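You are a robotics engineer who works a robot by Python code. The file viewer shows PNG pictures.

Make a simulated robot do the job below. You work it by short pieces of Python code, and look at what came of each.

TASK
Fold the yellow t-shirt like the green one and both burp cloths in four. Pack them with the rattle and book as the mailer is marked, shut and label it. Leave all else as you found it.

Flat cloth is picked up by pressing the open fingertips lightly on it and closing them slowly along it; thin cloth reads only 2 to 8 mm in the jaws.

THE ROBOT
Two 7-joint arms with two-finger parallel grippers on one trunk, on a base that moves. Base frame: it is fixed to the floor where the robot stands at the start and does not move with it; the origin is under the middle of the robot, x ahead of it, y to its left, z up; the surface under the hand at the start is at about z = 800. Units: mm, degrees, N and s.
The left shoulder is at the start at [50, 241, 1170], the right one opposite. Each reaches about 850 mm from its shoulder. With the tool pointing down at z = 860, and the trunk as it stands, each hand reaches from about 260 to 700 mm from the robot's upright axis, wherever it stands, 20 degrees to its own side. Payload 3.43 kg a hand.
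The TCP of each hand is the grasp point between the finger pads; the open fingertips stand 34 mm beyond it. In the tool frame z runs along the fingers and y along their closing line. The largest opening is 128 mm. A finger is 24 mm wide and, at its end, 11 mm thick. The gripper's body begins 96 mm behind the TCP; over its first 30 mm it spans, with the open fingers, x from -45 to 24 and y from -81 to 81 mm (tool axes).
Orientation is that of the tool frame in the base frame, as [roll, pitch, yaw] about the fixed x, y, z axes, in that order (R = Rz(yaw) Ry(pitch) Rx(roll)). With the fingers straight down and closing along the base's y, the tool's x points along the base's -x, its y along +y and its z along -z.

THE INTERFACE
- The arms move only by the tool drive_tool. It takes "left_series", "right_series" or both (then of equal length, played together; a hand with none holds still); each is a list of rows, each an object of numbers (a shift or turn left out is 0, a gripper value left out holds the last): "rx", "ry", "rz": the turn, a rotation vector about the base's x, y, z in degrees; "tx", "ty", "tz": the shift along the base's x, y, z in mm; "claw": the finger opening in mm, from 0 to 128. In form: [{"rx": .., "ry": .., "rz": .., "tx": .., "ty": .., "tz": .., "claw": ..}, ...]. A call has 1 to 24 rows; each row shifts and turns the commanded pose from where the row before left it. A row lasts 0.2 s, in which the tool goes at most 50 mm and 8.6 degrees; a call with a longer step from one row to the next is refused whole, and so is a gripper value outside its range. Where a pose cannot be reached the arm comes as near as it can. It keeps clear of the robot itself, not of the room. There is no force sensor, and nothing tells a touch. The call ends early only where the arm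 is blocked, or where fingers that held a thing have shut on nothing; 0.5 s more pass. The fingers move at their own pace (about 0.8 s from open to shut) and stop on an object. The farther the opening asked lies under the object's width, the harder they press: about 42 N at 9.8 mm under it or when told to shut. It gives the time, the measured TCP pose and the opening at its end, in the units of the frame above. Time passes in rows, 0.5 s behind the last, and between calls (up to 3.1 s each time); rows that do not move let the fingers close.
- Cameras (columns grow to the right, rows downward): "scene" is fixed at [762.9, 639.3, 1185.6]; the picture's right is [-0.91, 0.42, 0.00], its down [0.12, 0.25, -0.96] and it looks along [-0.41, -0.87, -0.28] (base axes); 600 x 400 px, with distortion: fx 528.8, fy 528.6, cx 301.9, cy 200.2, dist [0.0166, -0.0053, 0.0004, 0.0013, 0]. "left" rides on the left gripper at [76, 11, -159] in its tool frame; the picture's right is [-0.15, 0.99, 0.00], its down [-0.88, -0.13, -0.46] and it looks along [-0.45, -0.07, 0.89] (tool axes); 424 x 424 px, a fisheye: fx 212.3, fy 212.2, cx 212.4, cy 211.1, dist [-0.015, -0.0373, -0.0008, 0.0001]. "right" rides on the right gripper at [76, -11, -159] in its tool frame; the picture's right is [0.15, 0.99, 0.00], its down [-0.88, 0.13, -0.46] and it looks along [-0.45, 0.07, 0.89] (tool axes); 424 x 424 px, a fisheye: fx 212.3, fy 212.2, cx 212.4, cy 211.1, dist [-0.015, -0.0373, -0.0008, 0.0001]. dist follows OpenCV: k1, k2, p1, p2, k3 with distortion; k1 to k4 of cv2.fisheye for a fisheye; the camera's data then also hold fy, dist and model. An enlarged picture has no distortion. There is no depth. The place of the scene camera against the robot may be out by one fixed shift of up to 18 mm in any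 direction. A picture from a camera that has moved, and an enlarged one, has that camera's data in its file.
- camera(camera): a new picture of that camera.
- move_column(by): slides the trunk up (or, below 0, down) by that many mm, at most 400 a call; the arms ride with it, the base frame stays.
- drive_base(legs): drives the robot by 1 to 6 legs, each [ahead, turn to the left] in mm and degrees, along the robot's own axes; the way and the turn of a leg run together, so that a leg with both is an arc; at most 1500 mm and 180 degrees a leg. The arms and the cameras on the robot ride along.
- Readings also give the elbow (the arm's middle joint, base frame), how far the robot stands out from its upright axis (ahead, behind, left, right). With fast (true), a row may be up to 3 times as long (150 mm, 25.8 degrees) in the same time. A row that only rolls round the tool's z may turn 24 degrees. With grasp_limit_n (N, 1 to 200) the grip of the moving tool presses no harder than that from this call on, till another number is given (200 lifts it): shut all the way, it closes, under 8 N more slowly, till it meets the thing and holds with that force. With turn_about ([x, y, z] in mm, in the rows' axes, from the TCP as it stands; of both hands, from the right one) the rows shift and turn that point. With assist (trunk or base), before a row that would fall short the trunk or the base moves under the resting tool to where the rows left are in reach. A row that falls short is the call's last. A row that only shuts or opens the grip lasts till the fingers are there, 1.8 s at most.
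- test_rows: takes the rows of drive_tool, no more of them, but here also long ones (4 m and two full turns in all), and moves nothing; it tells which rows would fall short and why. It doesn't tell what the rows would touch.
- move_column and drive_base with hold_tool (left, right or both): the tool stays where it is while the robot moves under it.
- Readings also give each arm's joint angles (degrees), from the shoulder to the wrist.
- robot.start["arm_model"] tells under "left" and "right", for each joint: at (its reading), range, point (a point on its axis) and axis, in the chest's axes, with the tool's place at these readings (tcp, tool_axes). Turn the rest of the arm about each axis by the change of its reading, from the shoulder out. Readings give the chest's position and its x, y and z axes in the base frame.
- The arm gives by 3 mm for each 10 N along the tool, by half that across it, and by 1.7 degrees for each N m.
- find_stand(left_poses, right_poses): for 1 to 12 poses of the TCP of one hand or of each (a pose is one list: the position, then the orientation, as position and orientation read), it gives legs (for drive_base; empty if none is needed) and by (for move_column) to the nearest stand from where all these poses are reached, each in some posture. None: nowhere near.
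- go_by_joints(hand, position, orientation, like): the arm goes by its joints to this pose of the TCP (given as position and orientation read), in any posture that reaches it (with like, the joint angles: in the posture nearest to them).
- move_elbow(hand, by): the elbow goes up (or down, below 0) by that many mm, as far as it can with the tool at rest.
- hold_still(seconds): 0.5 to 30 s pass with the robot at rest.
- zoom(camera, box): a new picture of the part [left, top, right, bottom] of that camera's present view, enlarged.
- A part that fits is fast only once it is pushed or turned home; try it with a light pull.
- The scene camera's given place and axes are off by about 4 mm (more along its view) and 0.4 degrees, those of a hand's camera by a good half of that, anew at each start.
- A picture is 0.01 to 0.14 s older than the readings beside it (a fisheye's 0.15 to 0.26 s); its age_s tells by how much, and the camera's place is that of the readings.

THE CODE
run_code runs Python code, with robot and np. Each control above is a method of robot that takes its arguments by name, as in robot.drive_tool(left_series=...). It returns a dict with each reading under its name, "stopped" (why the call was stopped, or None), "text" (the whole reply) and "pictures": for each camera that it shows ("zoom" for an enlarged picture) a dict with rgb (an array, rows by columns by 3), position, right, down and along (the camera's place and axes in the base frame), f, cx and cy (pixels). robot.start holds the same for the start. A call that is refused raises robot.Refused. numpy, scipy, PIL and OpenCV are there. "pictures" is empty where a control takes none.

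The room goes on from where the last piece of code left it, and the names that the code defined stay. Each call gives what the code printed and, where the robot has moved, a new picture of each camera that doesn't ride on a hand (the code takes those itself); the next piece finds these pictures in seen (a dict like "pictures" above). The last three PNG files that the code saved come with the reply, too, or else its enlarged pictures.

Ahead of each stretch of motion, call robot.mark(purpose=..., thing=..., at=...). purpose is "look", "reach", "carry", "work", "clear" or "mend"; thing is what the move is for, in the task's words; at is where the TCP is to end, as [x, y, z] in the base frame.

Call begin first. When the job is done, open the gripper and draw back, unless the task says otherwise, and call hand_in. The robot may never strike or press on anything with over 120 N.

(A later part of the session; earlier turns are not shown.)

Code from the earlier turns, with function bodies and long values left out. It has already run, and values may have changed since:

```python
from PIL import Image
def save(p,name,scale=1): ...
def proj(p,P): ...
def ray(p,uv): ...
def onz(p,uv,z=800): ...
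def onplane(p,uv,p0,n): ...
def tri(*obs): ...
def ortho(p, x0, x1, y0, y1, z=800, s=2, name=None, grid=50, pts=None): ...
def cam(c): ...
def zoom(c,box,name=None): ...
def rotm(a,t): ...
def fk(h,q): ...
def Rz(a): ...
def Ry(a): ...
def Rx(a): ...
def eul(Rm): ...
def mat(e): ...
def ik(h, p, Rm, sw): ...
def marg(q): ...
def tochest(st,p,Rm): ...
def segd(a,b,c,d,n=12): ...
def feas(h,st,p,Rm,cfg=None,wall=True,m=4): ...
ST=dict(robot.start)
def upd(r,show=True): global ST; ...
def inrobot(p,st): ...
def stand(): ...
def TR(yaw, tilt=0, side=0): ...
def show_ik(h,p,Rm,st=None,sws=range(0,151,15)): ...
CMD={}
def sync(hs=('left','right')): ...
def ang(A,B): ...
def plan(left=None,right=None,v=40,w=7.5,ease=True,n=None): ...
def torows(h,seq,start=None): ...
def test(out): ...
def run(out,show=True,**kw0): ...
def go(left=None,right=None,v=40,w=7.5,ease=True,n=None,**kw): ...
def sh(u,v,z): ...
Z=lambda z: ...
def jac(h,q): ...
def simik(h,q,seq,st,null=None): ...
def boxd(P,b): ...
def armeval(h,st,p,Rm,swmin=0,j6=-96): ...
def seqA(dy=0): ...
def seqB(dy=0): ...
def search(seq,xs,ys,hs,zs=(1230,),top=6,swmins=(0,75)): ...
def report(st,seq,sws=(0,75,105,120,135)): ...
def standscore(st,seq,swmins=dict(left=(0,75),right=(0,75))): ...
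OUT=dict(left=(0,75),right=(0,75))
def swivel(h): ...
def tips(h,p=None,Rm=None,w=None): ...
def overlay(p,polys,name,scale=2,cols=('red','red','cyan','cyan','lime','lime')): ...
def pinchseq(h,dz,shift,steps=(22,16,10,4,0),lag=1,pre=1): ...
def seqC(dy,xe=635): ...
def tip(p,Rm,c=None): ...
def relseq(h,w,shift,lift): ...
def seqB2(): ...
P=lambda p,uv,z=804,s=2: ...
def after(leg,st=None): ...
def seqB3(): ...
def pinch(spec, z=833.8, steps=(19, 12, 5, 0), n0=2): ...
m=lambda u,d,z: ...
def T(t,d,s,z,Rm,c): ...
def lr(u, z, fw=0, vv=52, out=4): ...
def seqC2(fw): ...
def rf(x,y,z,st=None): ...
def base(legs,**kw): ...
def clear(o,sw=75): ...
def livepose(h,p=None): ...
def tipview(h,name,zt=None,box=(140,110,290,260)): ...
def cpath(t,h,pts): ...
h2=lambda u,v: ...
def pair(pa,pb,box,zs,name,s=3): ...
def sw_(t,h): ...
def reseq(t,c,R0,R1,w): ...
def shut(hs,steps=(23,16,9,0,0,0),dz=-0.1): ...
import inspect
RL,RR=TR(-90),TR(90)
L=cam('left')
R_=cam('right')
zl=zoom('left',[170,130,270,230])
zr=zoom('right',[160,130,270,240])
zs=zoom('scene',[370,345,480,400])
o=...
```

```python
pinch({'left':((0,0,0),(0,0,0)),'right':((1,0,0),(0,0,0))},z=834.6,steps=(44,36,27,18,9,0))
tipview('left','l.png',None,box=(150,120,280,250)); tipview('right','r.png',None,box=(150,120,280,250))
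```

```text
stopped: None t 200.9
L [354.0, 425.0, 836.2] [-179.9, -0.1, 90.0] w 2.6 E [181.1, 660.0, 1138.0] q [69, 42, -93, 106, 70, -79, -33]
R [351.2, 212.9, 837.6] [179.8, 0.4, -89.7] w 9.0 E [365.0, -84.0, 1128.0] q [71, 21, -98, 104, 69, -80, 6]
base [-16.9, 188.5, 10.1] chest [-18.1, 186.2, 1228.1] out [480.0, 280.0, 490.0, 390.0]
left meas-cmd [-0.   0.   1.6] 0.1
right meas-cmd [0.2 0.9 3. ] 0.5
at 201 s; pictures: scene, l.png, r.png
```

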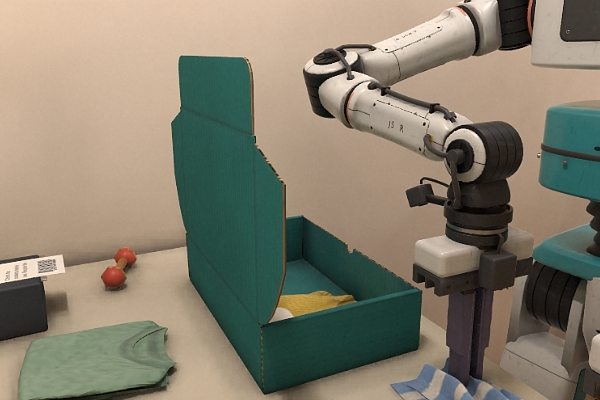

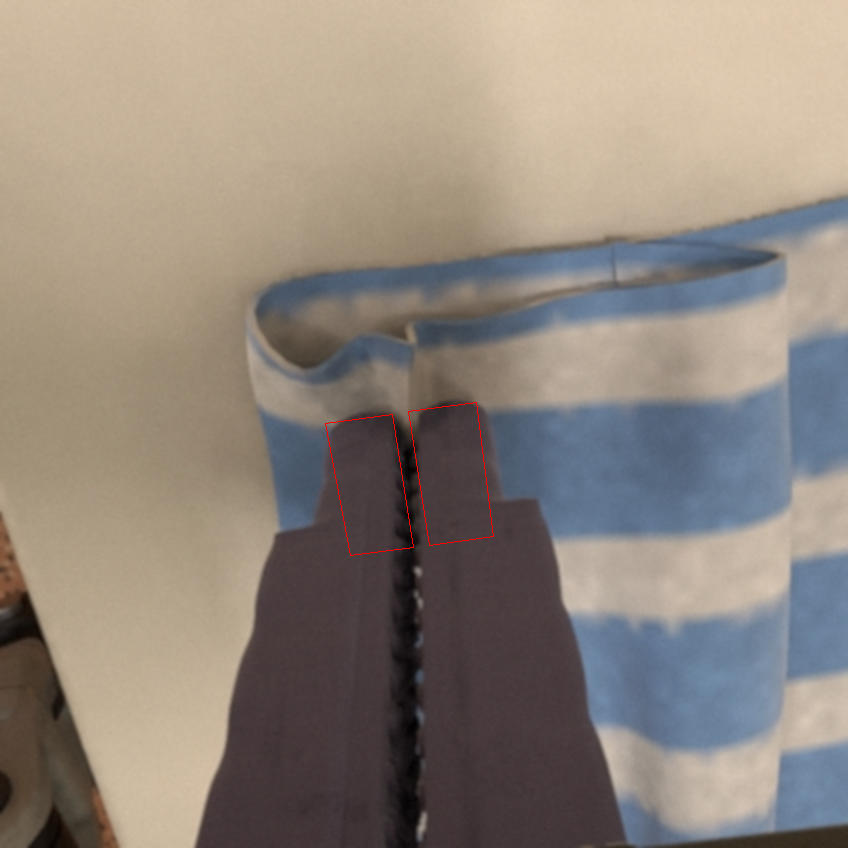

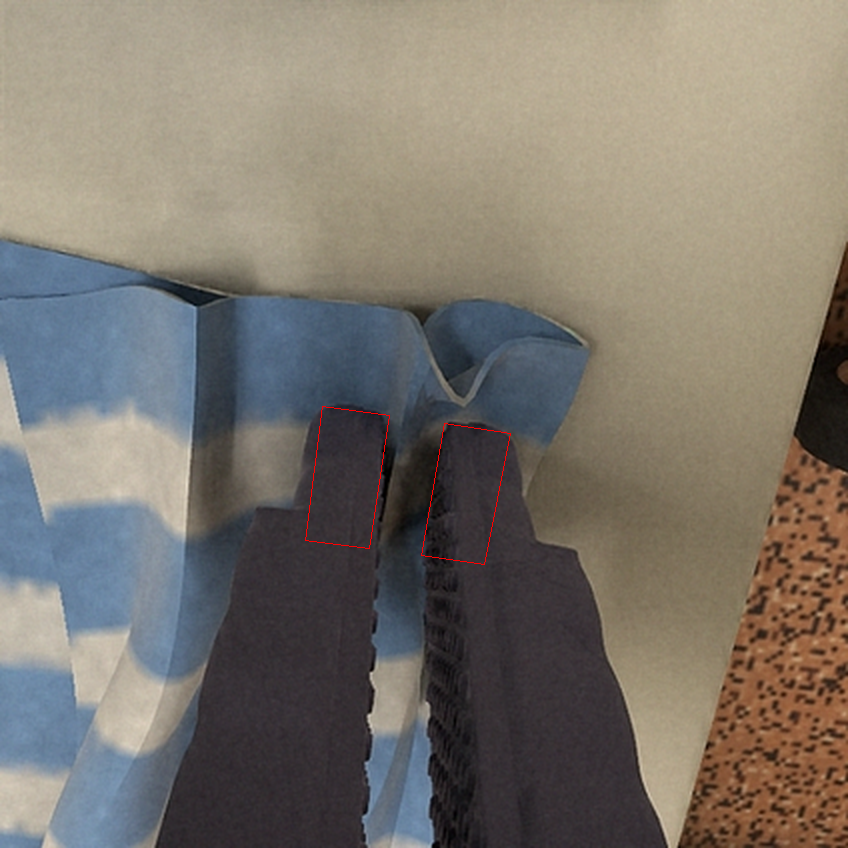

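```python
p,Rm,c=CMD['left']
o={'left':[(np.array([354.5,425,z]),Rm,c) for z,c in[(834.8,12),(835,24),(835.1,36),(835.2,46),(835.3,46)]]}
run(o,show=False)
tipview('left','l0.png',None,box=(150,120,280,250))
print(ST['left_position'],ST['left_width'])
```

```text
[354.5, 424.4, 836.3] 45.8
at 203 s; pictures: scene, l0.png
```

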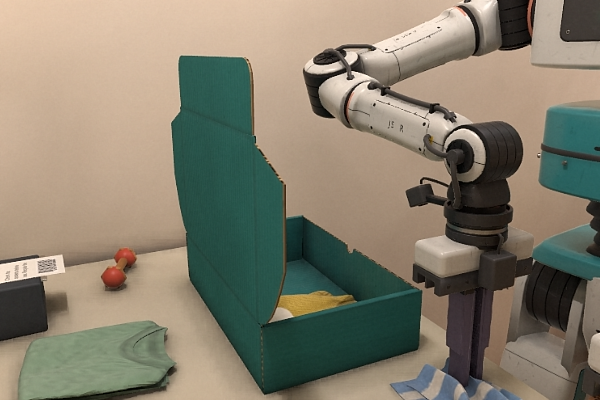

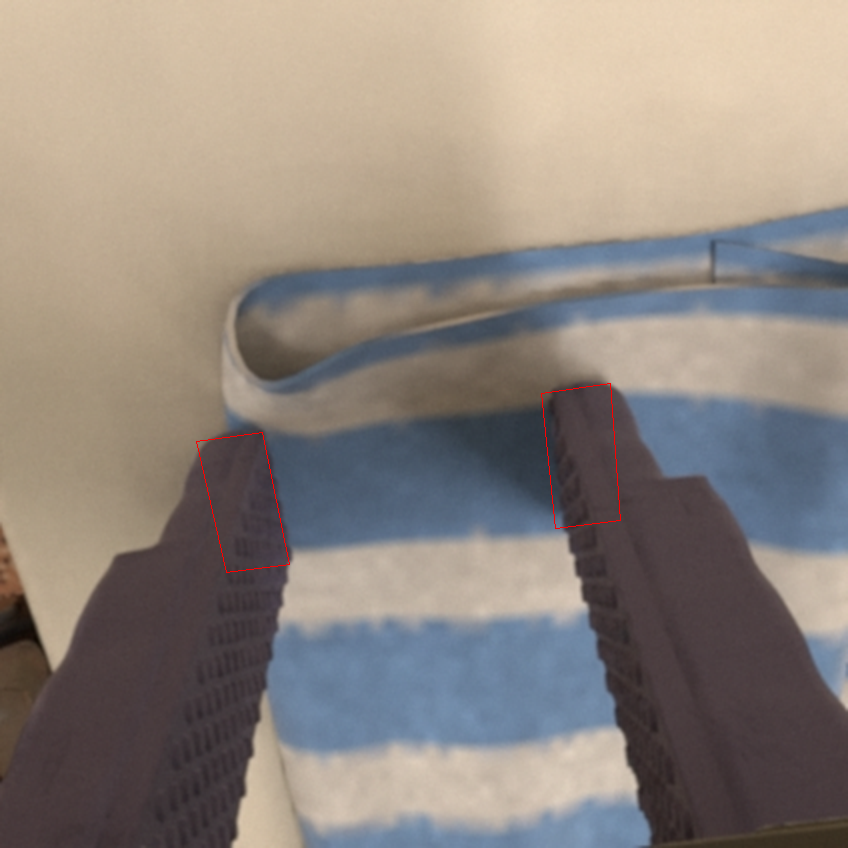

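```python
p,Rm,c=CMD['left']
seq=[(355,843,46),(361,842,44),(361,833.2,44),(361,832.9,44),(360.5,832.9,35),(360,832.9,26),(359,832.9,17),(358,833,8),(357,833.1,0),(357,833.3,0),(357,833.5,0)]
run({'left':[(np.array([x,425,z]),Rm,c) for x,z,c in seq]})
tipview('left','l0.png',None,box=(150,120,280,250))
```

```text
stopped: None t 206.1
L [358.9, 424.0, 836.2] [179.6, -0.2, 89.9] w 7.0 E [184.0, 658.0, 1141.0] q [70, 41, -94, 106, 70, -78, -33]
R [351.2, 212.9, 837.6] [179.8, 0.4, -89.7] w 9.0 E [365.0, -84.0, 1128.0] q [71, 21, -98, 104, 69, -80, 6]
base [-16.9, 188.5, 10.1] chest [-18.0, 186.1, 1228.5] out [480.0, 280.0, 490.0, 390.0]
left meas-cmd [ 1.9 -1.   2.7] 0.5
at 206 s; pictures: scene, l0.png
```

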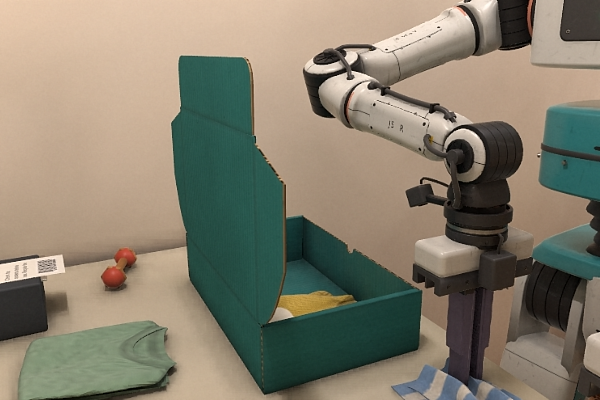

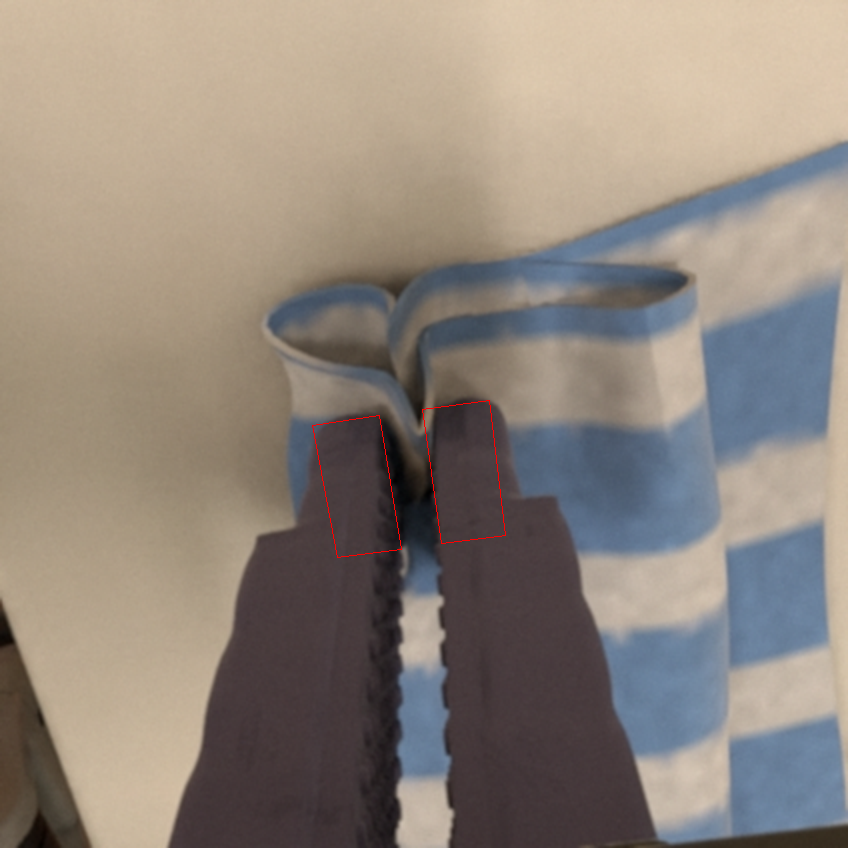

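```python
o=plan(left=[tip((372,425,860),RL),tip((425,425,935),RL)],right=[tip((368,211,860),RR),tip((425,211,935),RR)],v=45)
clear(o)
if test(o):
    robot.mark(purpose='mend',thing='blue burp cloth',at=[425,318,969])
    run(o)
S=cam('scene');S=cam('scene')
save(zoom('scene',[360,230,600,400]),'s.png',1.5)
tipview('left','l.png',None,box=(150,110,280,240)); tipview('right','r.png',None,box=(150,110,280,240))
```

```text
left [86, 86, 86, 95, 102] frame
right [153, 146, 140, 120, 108] lid
5 rows: every row is in reach
stopped: None t 207.6
L [425.2, 424.5, 969.5] [-179.8, 0.0, 90.0] w 6.7 E [218.0, 641.0, 1200.0] q [84, 36, -86, 96, 85, -92, -40]
R [424.6, 211.0, 970.3] [-179.8, 0.0, -90.2] w 3.8 E [380.0, -86.0, 1195.0] q [83, 22, -86, 98, 84, -92, -4]
base [-16.9, 188.5, 10.1] chest [-17.5, 186.5, 1227.3] out [550.0, 280.0, 470.0, 400.0]
left meas-cmd [ 0.2 -0.5  0.5] 0.2
right meas-cmd [-0.4  0.   1.3] 0.3
at 208 s; pictures: scene, s.png, l.png, r.png
```

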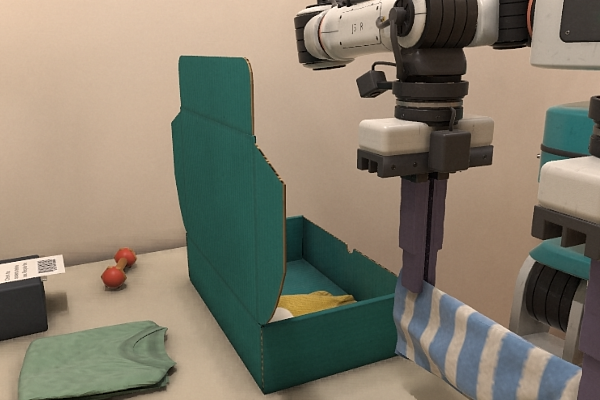

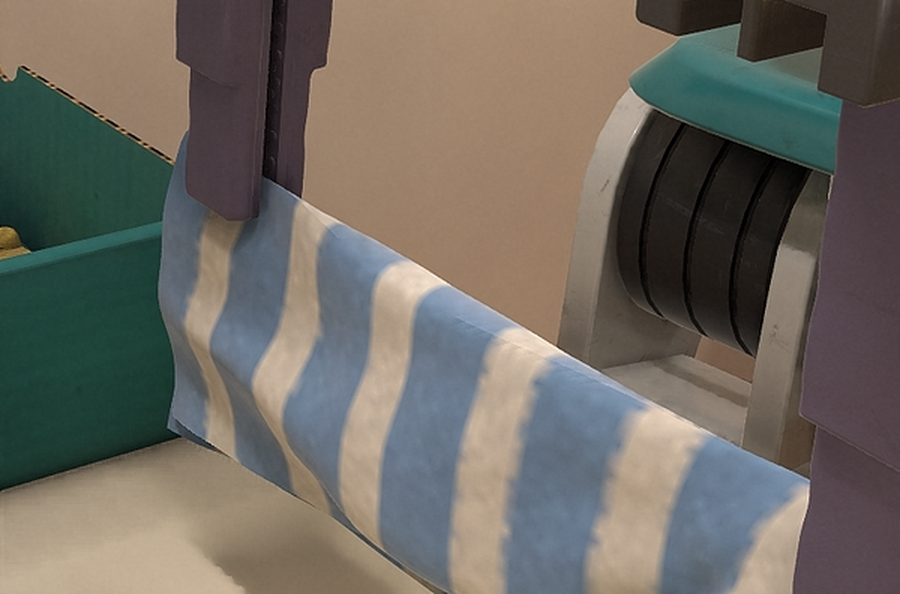

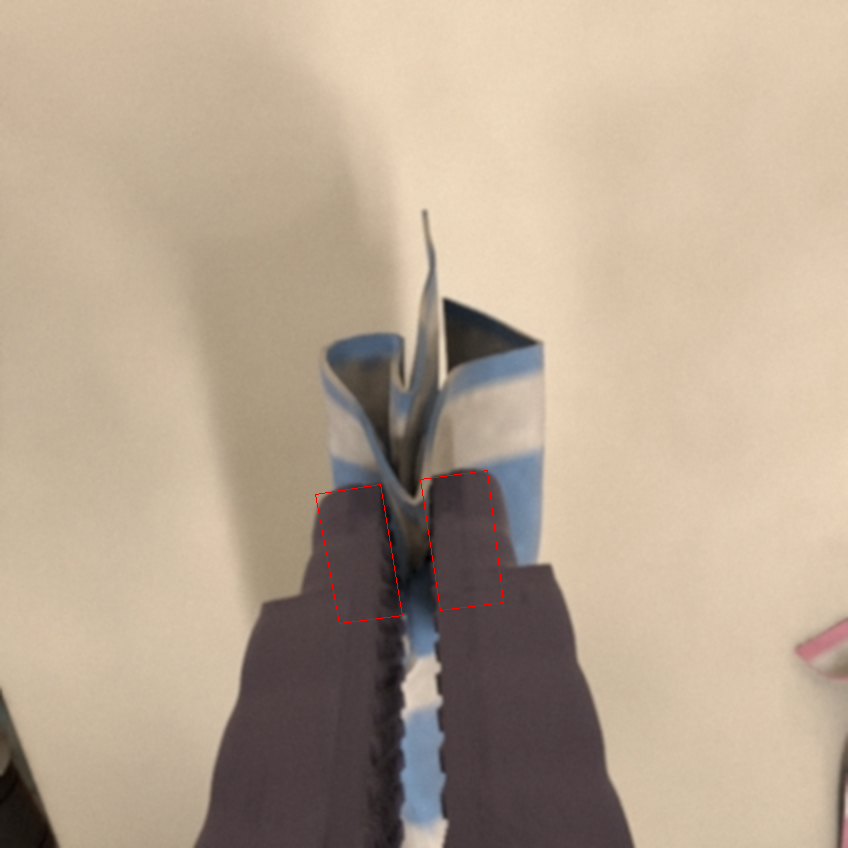

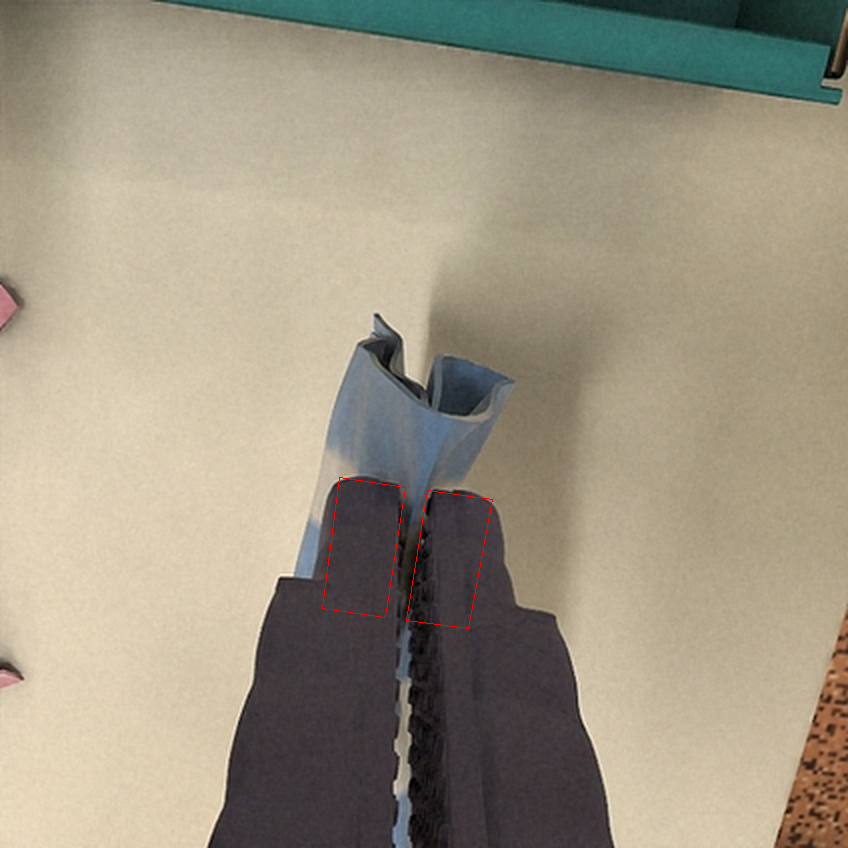

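```python
robot.mark(purpose='mend',thing='blue burp cloth',at=[425,318,969])
o={h:[(CMD[h][0]+np.array([dx,0,dz]),CMD[h][1],0) for dx,dz in[(22,18),(-18,-4),(22,18),(-18,-4),(0,0)]] for h in CMD}
run(o,show=False)
S=cam('scene');S=cam('scene')
save(zoom('scene',[360,230,600,400]),'s.png',1.5)
tipview('left','l.png',None,box=(150,110,280,240)); tipview('right','r.png',None,box=(150,110,280,240))
print(ST['left_width'],ST['right_width'])
```

```text
6.7 3.8
at 211 s; pictures: scene, s.png, l.png, r.png
```

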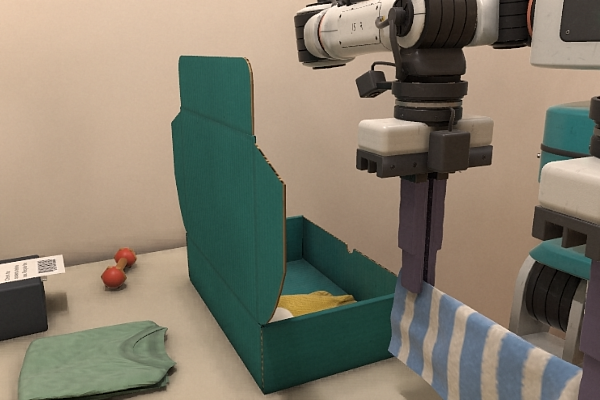

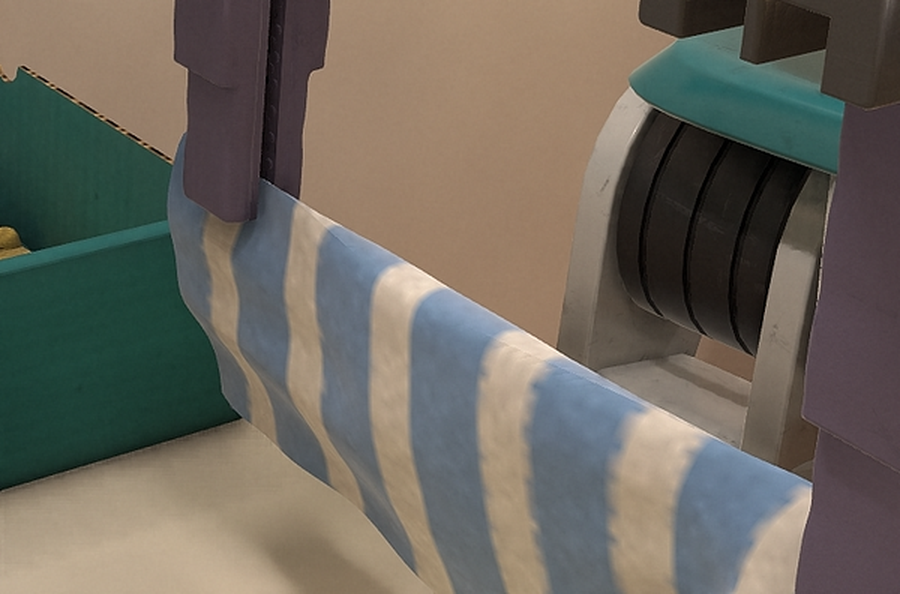

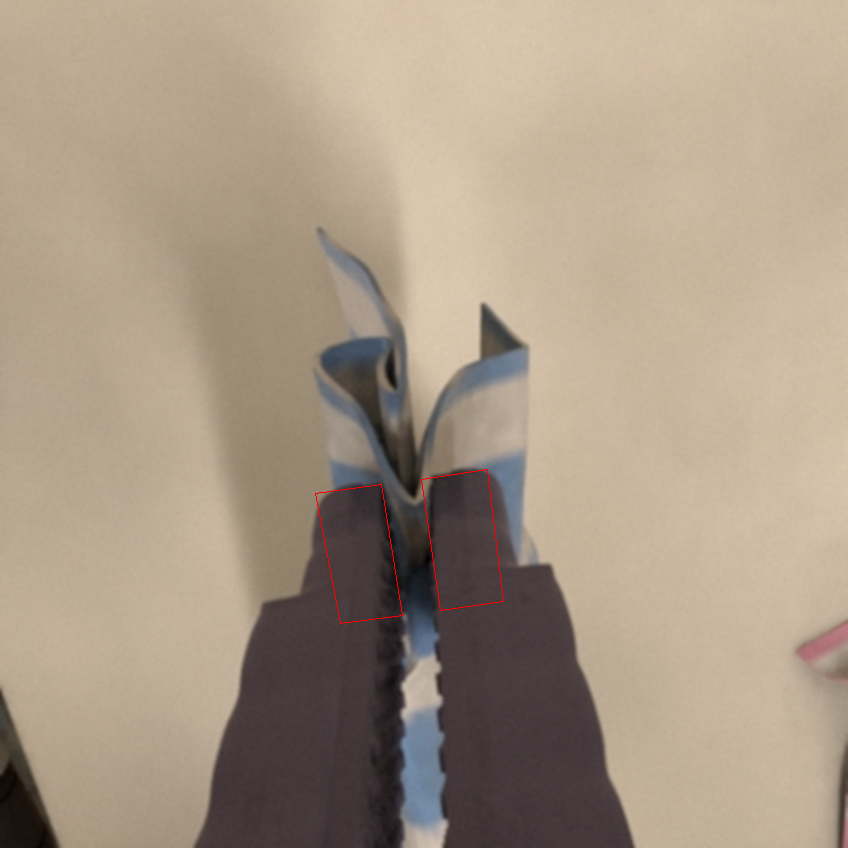

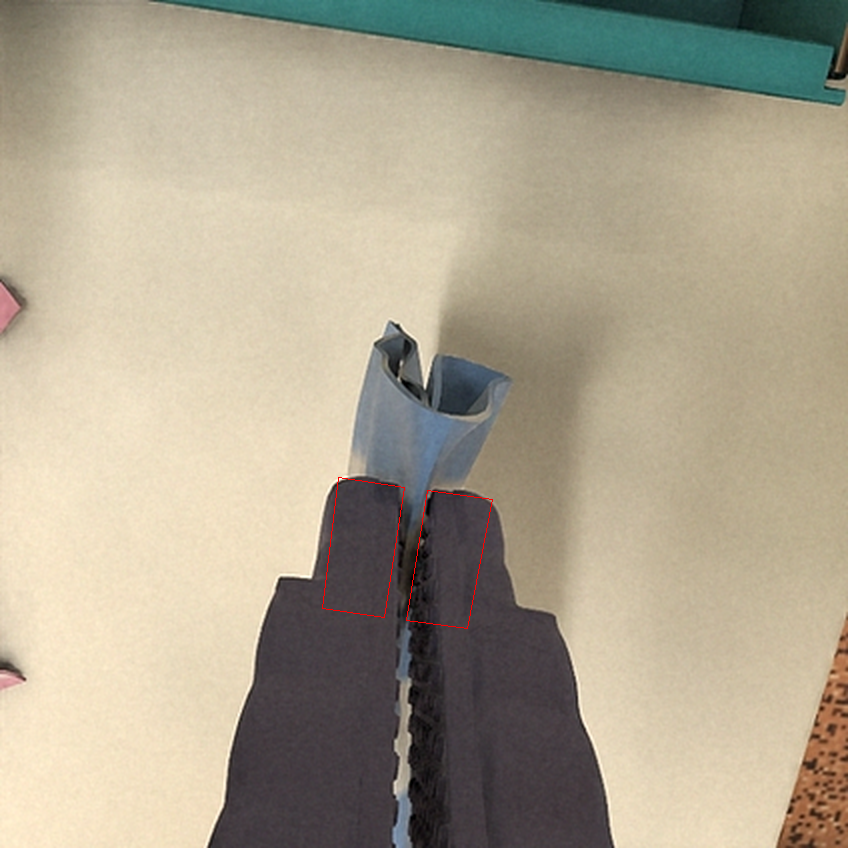

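```python
zs=zoom('scene',[360,230,600,400]); save(zs,'s.png',1.5)
zl=tipview('left','l.png',None,box=(170,130,260,220)); zr=tipview('right','r.png',None,box=(170,130,260,220))
```

```text
at 213 s; pictures: s.png, l.png, r.png
```

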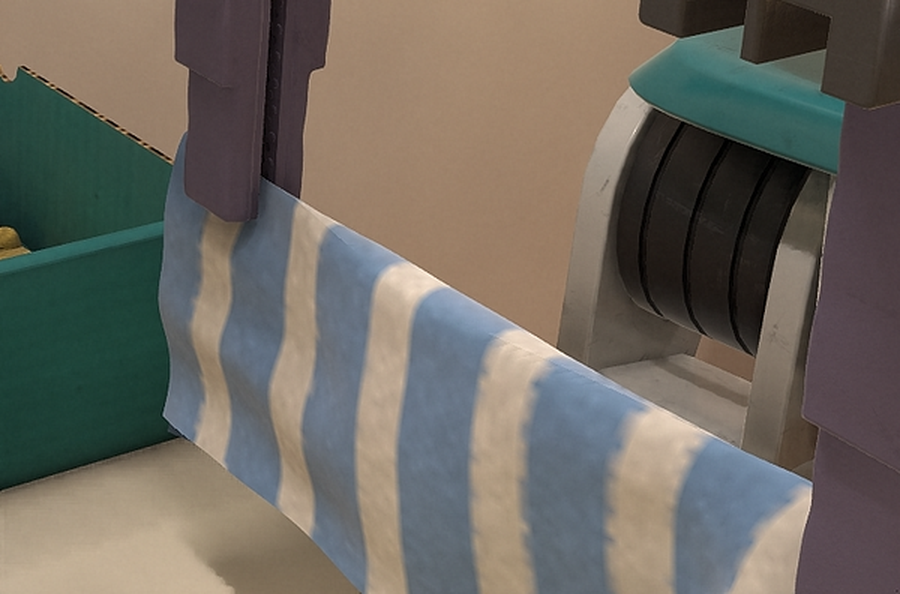

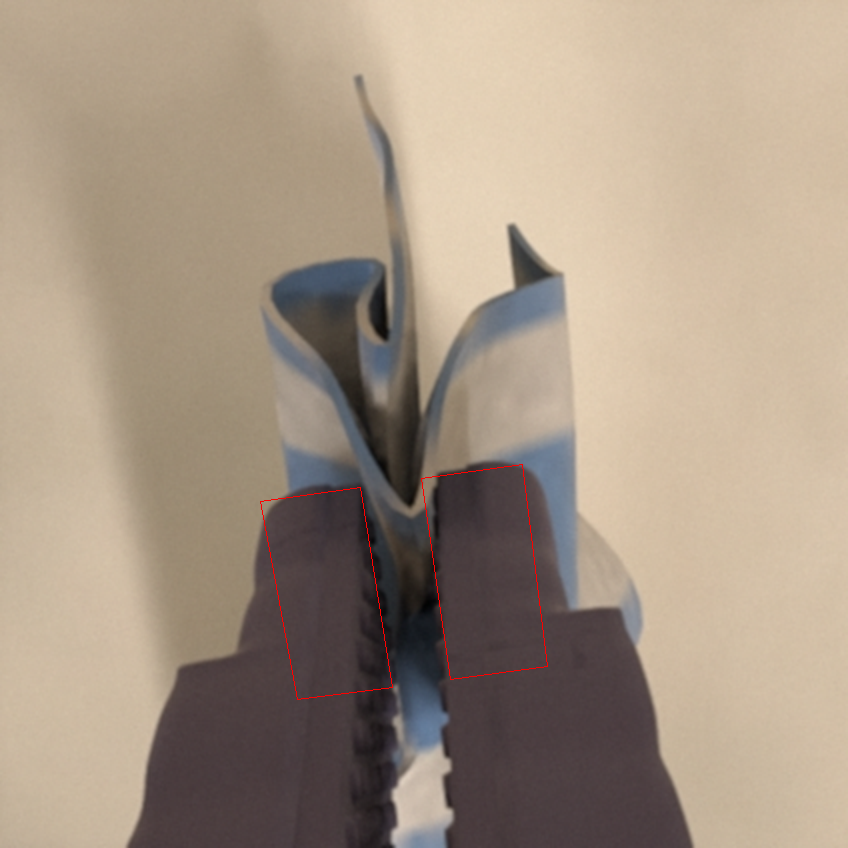

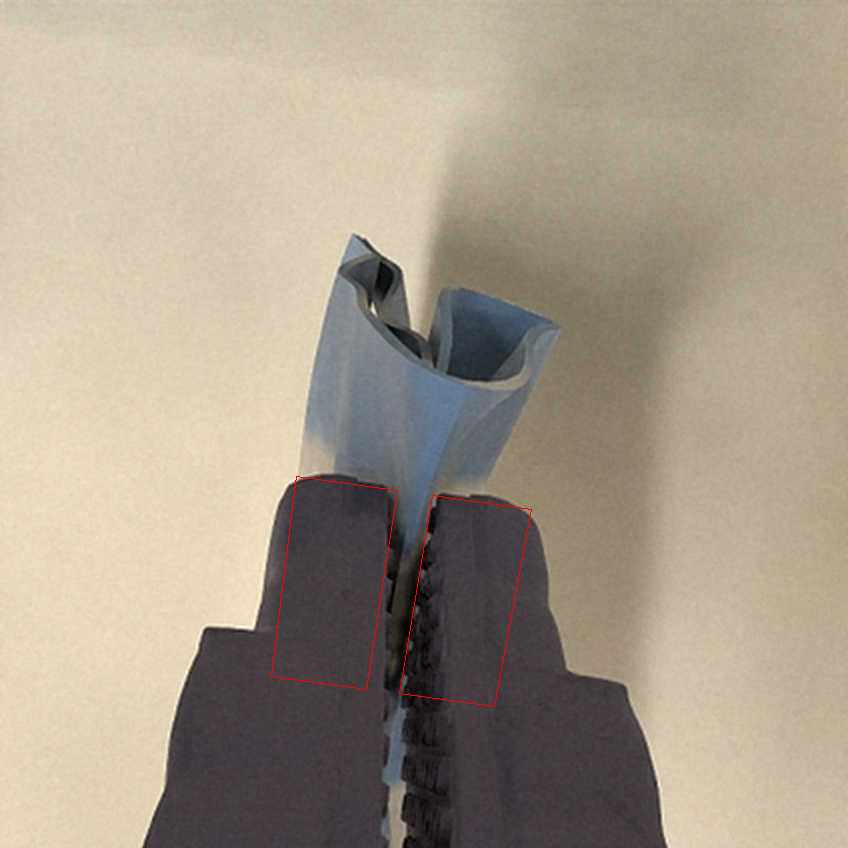

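```python
path=[(445,908),(442,887),(415,874),(385,848),(370,823),(378,810),(383,803)]
o=plan(left=[tip((x,425,z),RL) for x,z in path],right=[tip((x,211,z),RR) for x,z in path],v=[18,16,18,20,18,10,8])
clear(o)
if test(o):
    robot.mark(purpose='work',thing='blue burp cloth',at=[383,318,837])
    run(o)
save(zoom('scene',[340,280,600,400]),'s.png',1.5)
tipview('left','l.png',None,box=(140,110,290,260)); tipview('right','r.png',None,box=(140,110,290,260))
```

```text
left [106, 113, 118, 117, 110, 102, 96, 92, 90, 90, 94, 97, 98] frame
right [101, 92, 92, 94, 106, 120, 132, 140, 148, 150, 144, 139, 137] lid
13 rows: every row is in reach
stopped: None t 215.8
L [382.4, 423.8, 839.9] [-179.9, -0.1, 90.0] w 7.0 E [195.0, 648.0, 1140.0] q [70, 38, -92, 100, 72, -79, -36]
R [383.6, 212.3, 842.8] [179.9, 0.6, -89.6] w 4.8 E [366.0, -85.0, 1130.0] q [71, 21, -95, 99, 71, -81, 0]
base [-16.9, 188.5, 10.1] chest [-18.6, 186.1, 1228.2] out [500.0, 280.0, 480.0, 390.0]
left meas-cmd [-0.6 -1.2  2.9] 0.1
right meas-cmd [0.6 1.3 5.8] 0.7
at 216 s; pictures: scene, s.png, l.png, r.png
```

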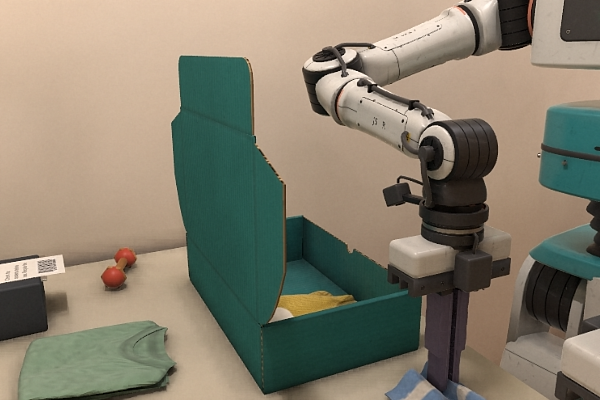

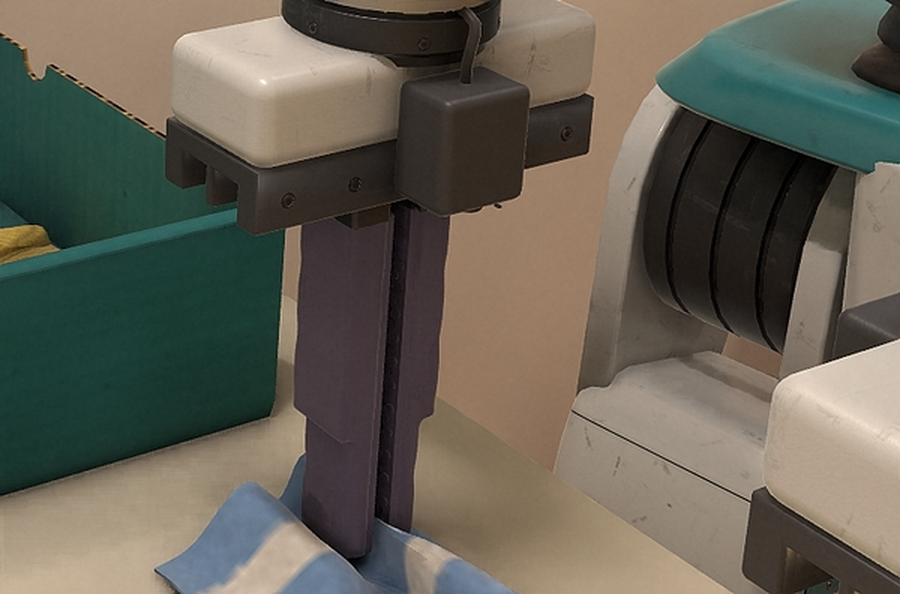

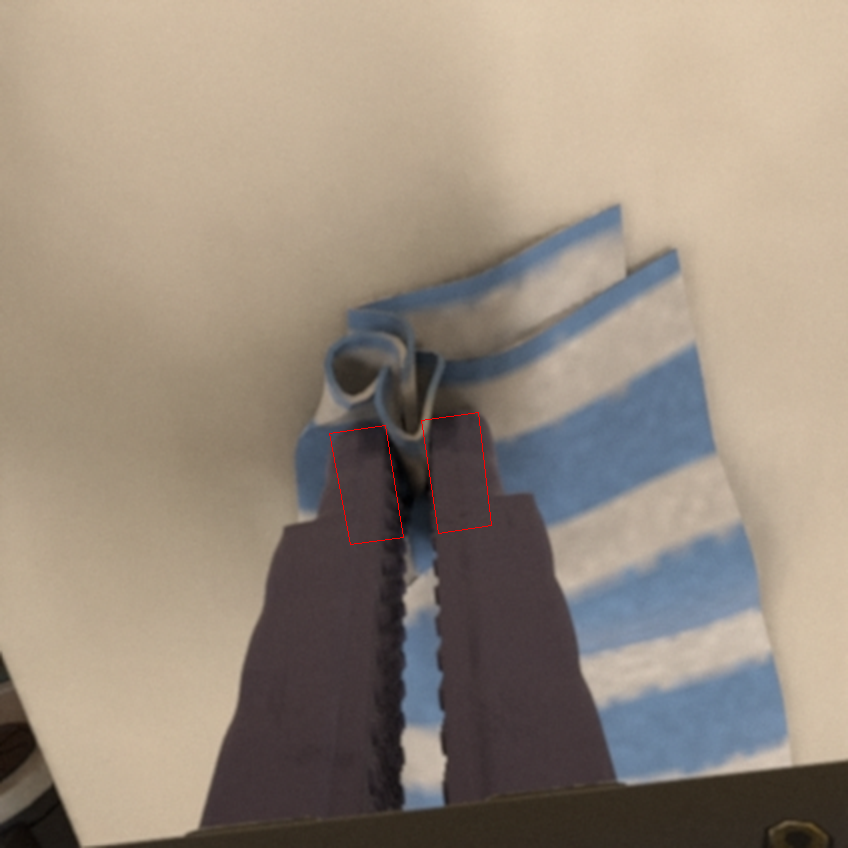

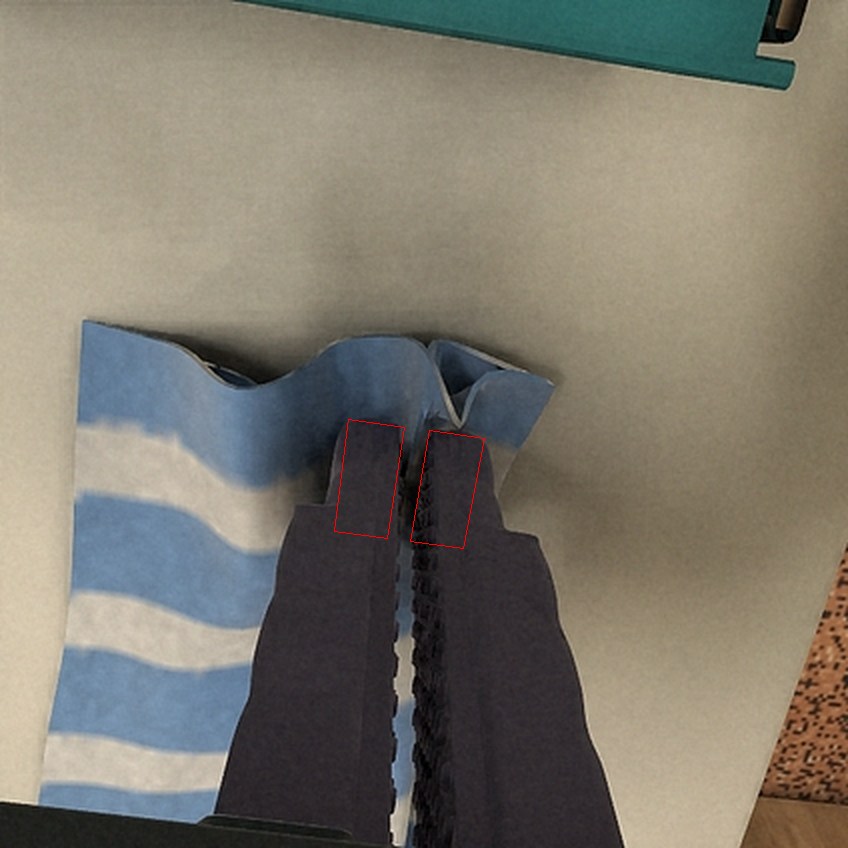

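```python
robot.mark(purpose='work',thing='blue burp cloth',at=[342,318,836])
o={}
for h,y,Rm,dz in(('left',425,RL,0),('right',211,RR,0.6)):
    o[h]=[(np.array([x,y,z+dz]),Rm,c) for x,z,c in[(382,837,14),(377,836.3,25),(370,835.5,36),(362,834.8,46),(352,834.6,50),(343,834.8,50),(342,848,50)]]
run(o,show=False)
robot.mark(purpose='clear',thing='blue burp cloth',at=[370,318,915])
o=plan(left=[tip((350,415,880),TR(-75),50)],right=[tip((385,222,880),TR(105),50)],v=32)
clear(o)
if test(o): run(o)
L=cam('left'); R_=cam('right')
ortho(L,260,560,130,520,805,2,'l.png'); ortho(R_,260,560,130,520,805,2,'r.png')
save(zoom('scene',[340,280,600,400]),'s.png',1.5)
```

```text
left [80, 80, 81, 81] frame
right [152, 146, 141, 139] lid
4 rows: every row is in reach
stopped: None t 219.1
L [349.8, 414.3, 914.3] [179.9, 0.1, 104.9] w 49.9 E [185.0, 666.0, 1167.0] q [75, 43, -87, 113, 77, -87, -15]
R [385.1, 221.8, 915.2] [-179.9, 0.2, -75.0] w 49.6 E [377.0, -79.0, 1171.0] q [79, 20, -92, 102, 79, -87, -13]
base [-16.9, 188.5, 10.1] chest [-17.5, 186.4, 1228.8] out [470.0, 280.0, 500.0, 380.0]
left meas-cmd [-0.2 -0.7  0.3] 0.2
right meas-cmd [ 0.1 -0.2  1.2] 0.2
at 219 s; pictures: scene, l.png, r.png, s.png
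```

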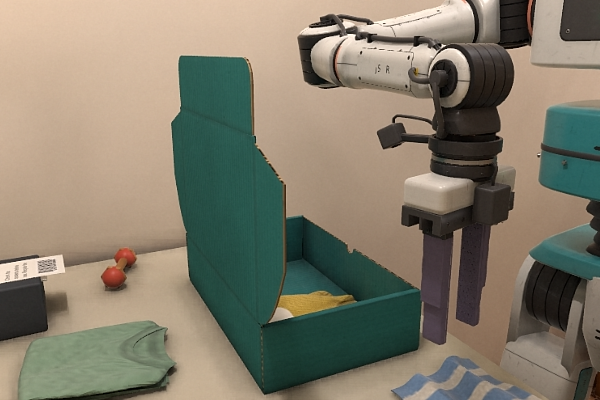

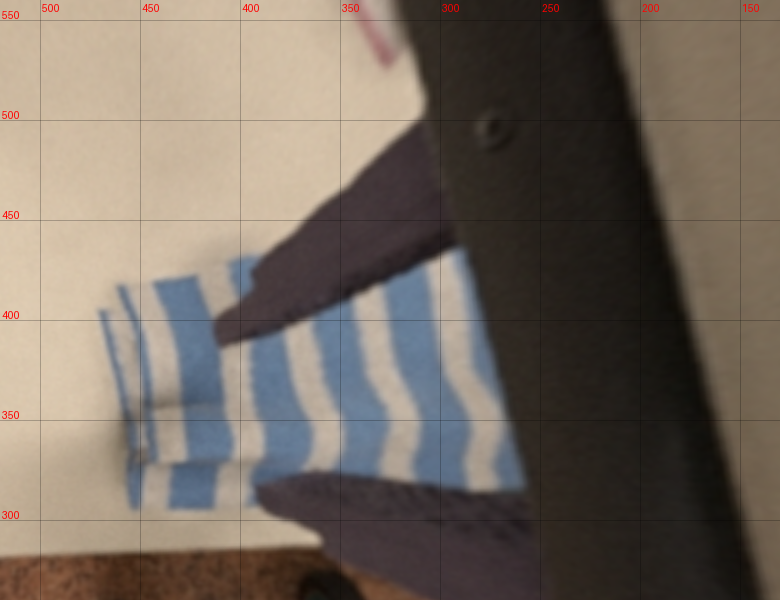

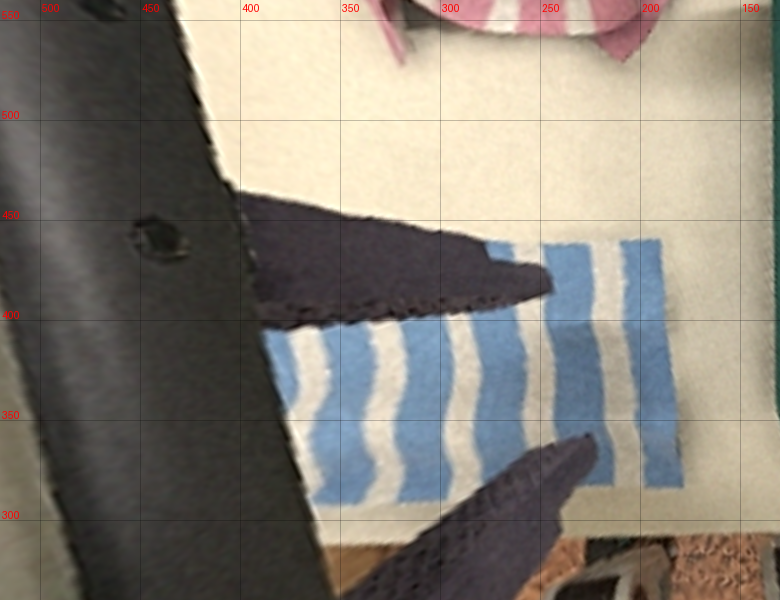

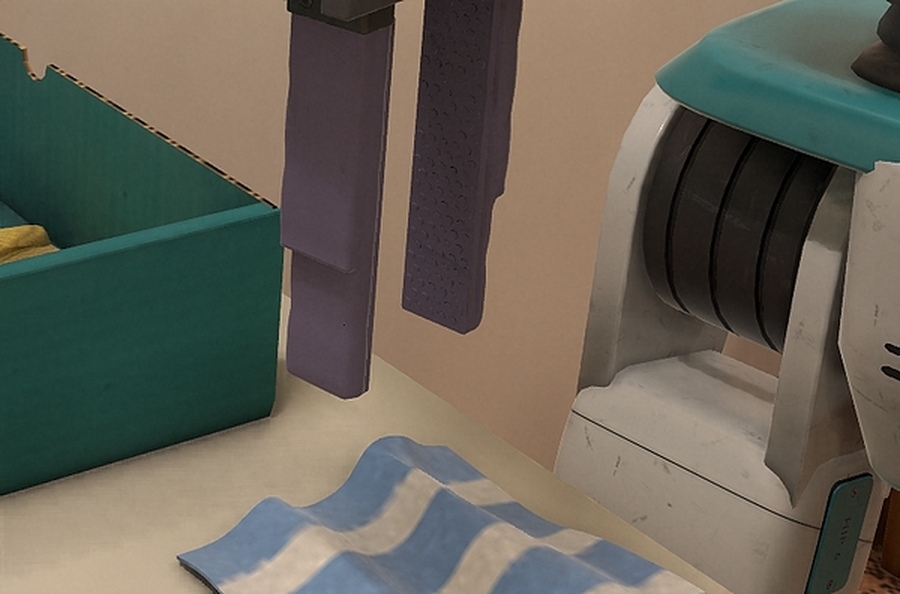

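```python
zl=zoom('left',[160,130,260,230]); save(zl,'l.png',2); zr=zoom('right',[150,130,280,260]); save(zr,'r.png',2)
```

```text
at 219 s; pictures: l.png, r.png
```

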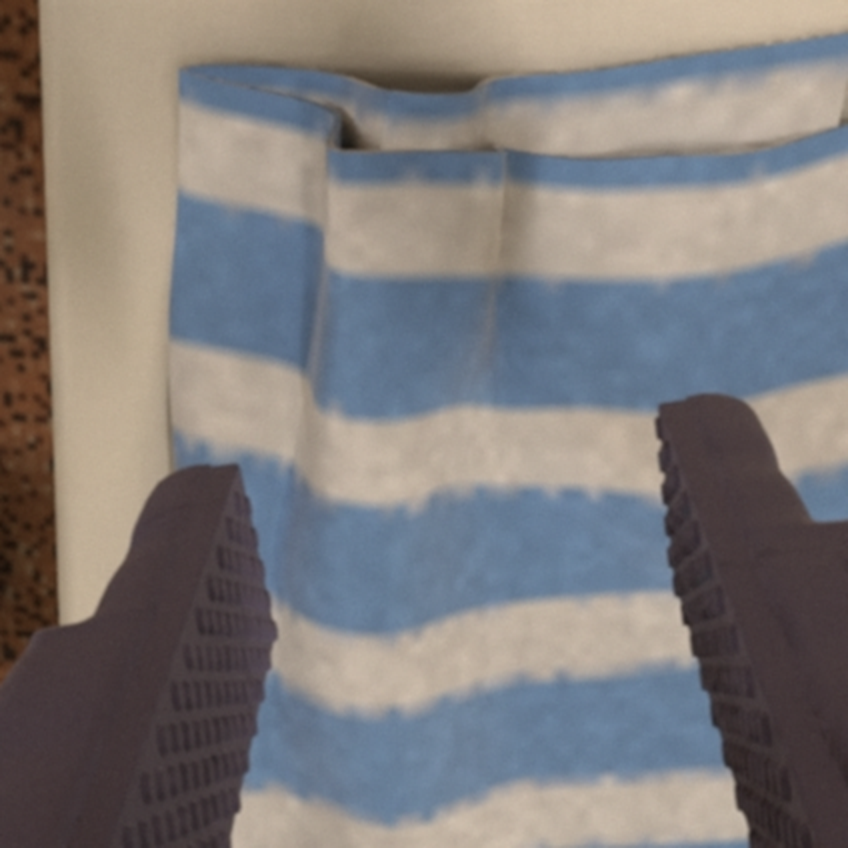

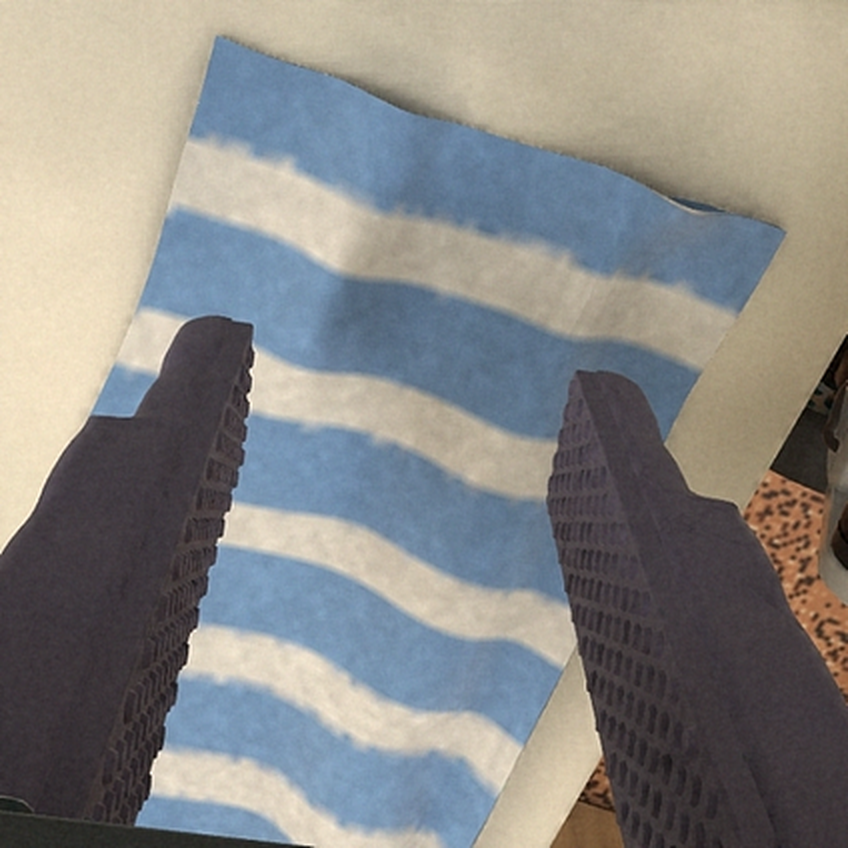

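```python
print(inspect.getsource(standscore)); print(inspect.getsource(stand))
def pair(c,z,ang_,sp=90,lean=5,fw=0):
    # pair of hands about centre c; ang_=0: side by side (left at +y); ang_=90: left near, right far
    Q=Rz(ang_);d=Q@np.array([0,sp/2,0]);c=np.array([c[0],c[1],z],float)
    Rl=Q@Ry(-fw)@TR(-90,lean);Rr=Q@Ry(-fw)@TR(90,lean)
    return tip(c+d,Rl),tip(c-d,Rr)
pp=pair((374,321),803,90);print(pp[0][0],pp[1][0],pp[0][1][:,2],pp[1][1][:,2])
seqB=[pair((430,-100),1005,0,fw=20),pair((545,-126),990,0,fw=30),pair((545,-126),915,0,fw=30),pair((424,-126),812,0,fw=30)]
print(seqB[1][0][1][:,2])
for hd in(-25,-30,-35,-40,-45):
    print(hd,standscore((-17,187,hd,1228),seqB,(0,75)))
report((-17,187,-35,1228),seqB,(0,75))
report(stand(),[pp,pair((374,321),930,90),pair((390,300),1005,45)],(0,75))
```

```text
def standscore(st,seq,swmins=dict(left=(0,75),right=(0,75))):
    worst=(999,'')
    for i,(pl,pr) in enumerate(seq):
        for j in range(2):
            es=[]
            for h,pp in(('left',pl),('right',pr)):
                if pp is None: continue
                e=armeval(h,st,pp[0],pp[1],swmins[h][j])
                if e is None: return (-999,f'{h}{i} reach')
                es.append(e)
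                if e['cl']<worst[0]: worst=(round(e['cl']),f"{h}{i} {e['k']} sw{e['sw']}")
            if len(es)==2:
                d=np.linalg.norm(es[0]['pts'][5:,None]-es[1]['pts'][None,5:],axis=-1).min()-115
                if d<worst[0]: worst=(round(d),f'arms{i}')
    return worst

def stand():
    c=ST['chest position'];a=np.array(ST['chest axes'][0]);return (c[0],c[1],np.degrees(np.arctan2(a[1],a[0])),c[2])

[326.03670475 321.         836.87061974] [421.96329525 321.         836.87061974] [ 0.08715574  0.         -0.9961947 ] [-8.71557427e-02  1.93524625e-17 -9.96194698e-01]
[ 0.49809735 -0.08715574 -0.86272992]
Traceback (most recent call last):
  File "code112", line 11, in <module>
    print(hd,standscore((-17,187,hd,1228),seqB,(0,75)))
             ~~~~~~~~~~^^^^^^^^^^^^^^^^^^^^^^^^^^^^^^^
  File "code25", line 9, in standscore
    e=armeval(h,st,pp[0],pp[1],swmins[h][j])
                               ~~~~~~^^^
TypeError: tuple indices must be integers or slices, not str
at 219 s; pictures: none, as the robot has not moved
```

```python
print(OUT)
for hd in(-25,-30,-35,-40,-45):
    print(hd,standscore((-17,187,hd,1228),seqB,OUT))
report((-17,187,-35,1228),seqB,(0,75))
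report(stand(),[pp,pair((374,321),930,90),pair((390,300),1005,45)],(0,75))
```

```text
{'left': (0, 75), 'right': (0, 75)}
-25 (20, 'arms3')
-30 (20, 'arms3')
-35 (19, 'arms3')
-40 (19, 'arms3')
-45 (18, 'arms3')
0 l  | sw95 lid 111 m22 E[451, 247, 1262] | sw95 lid 111 m22 E[451, 247, 1262]
0 r  | sw55 rwall 79 m19 E[81, -261, 1132] | sw75 rwall 53 m32 E[69, -287, 1193]
1 l  | sw80 lid 85 m19 E[448, 239, 1193] | sw80 lid 85 m19 E[448, 239, 1193]
1 r  | sw15 lid 118 m5 E[142, -152, 1094] | sw75 rwall 96 m24 E[116, -244, 1190]
2 l  | sw65 flap 83 m19 E[426, 240, 1110] | sw75 flap 81 m23 E[438, 242, 1140]
2 r  | sw10 lid 112 m4 E[129, -135, 1060] | sw75 rwall 102 m24 E[113, -238, 1154]
3 l  | sw65 flap 115 m19 E[388, 226, 1058] | sw75 flap 101 m22 E[402, 218, 1087]
3 r  | sw10 rwall 162 m15 E[11, -124, 957] | sw75 rwall 52 m43 E[7, -288, 1087]
0 l  | sw65 frame 143 m21 E[187, 597, 1054] | sw75 frame 136 m28 E[208, 605, 1090]
0 r  | sw55 flap 106 m10 E[327, 43, 1070] | sw75 flap 102 m12 E[351, 38, 1113]
1 l  | sw80 frame 132 m20 E[236, 612, 1169] | sw80 frame 132 m20 E[236, 612, 1169]
1 r  | sw80 lid 118 m14 E[373, 29, 1185] | sw80 lid 118 m14 E[373, 29, 1185]
2 l  | sw85 frame 118 m21 E[233, 626, 1231] | sw85 frame 118 m21 E[233, 626, 1231]
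2 r  | sw85 lid 123 m21 E[385, -42, 1235] | sw85 lid 123 m21 E[385, -42, 1235]
at 219 s; pictures: none, as the robot has not moved
```

```python
def keys(prs,c=None): return dict(left=[(a[0],a[1],c) for a,b in prs],right=[(b[0],b[1],c) for a,b in prs])
o=plan(**keys([pair((371,320),872,52,sp=140,lean=3),pair((374,321),835,92,sp=90,lean=5)],50),v=35,w=8)
clear(o)
if test(o):
    robot.mark(purpose='reach',thing='blue burp cloth',at=[374,321,869])
    run(o)
    zl=tipview('left','l.png',805,box=(100,90,330,300)); zr=tipview('right','r.png',805,box=(100,90,330,300))
    L=cam('left'); R_=cam('right')
    a=ortho(L,270,500,150,500,805,2,'a.png'); b=ortho(R_,270,500,150,500,805,2,'b.png')
    Image.fromarray(np.vstack([np.array(Image.open('a.png')),np.array(Image.open('b.png'))])).save('o.png')
    Image.open('l.png').save('l.png');Image.open('r.png').save('r.png')
```

```text
left [81, 82, 84, 87, 92, 98, 105, 112, 121, 131, 136] frame
right [137, 127, 118, 110, 105, 105, 103, 102, 101, 103, 105] flap
11 rows: every row is in reach
stopped: None t 221.8
L [326.1, 318.8, 869.2] [-179.9, 5.1, -178.0] w 49.9 E [216.0, 606.0, 1105.0] q [64, 28, -87, 116, 60, -90, 78]
R [422.0, 322.6, 869.3] [179.8, 5.0, 2.2] w 49.6 E [365.0, 38.0, 1154.0] q [76, -2, -94, 66, 84, -83, -104]
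base [-16.9, 188.5, 10.1] chest [-17.5, 186.3, 1228.9] out [570.0, 280.0, 430.0, 290.0]
left meas-cmd [ 0.  -0.5  0.3] 0.1
right meas-cmd [ 0.1 -0.1  0.4] 0.3
at 222 s; pictures: scene, o.png, l.png, r.png
```

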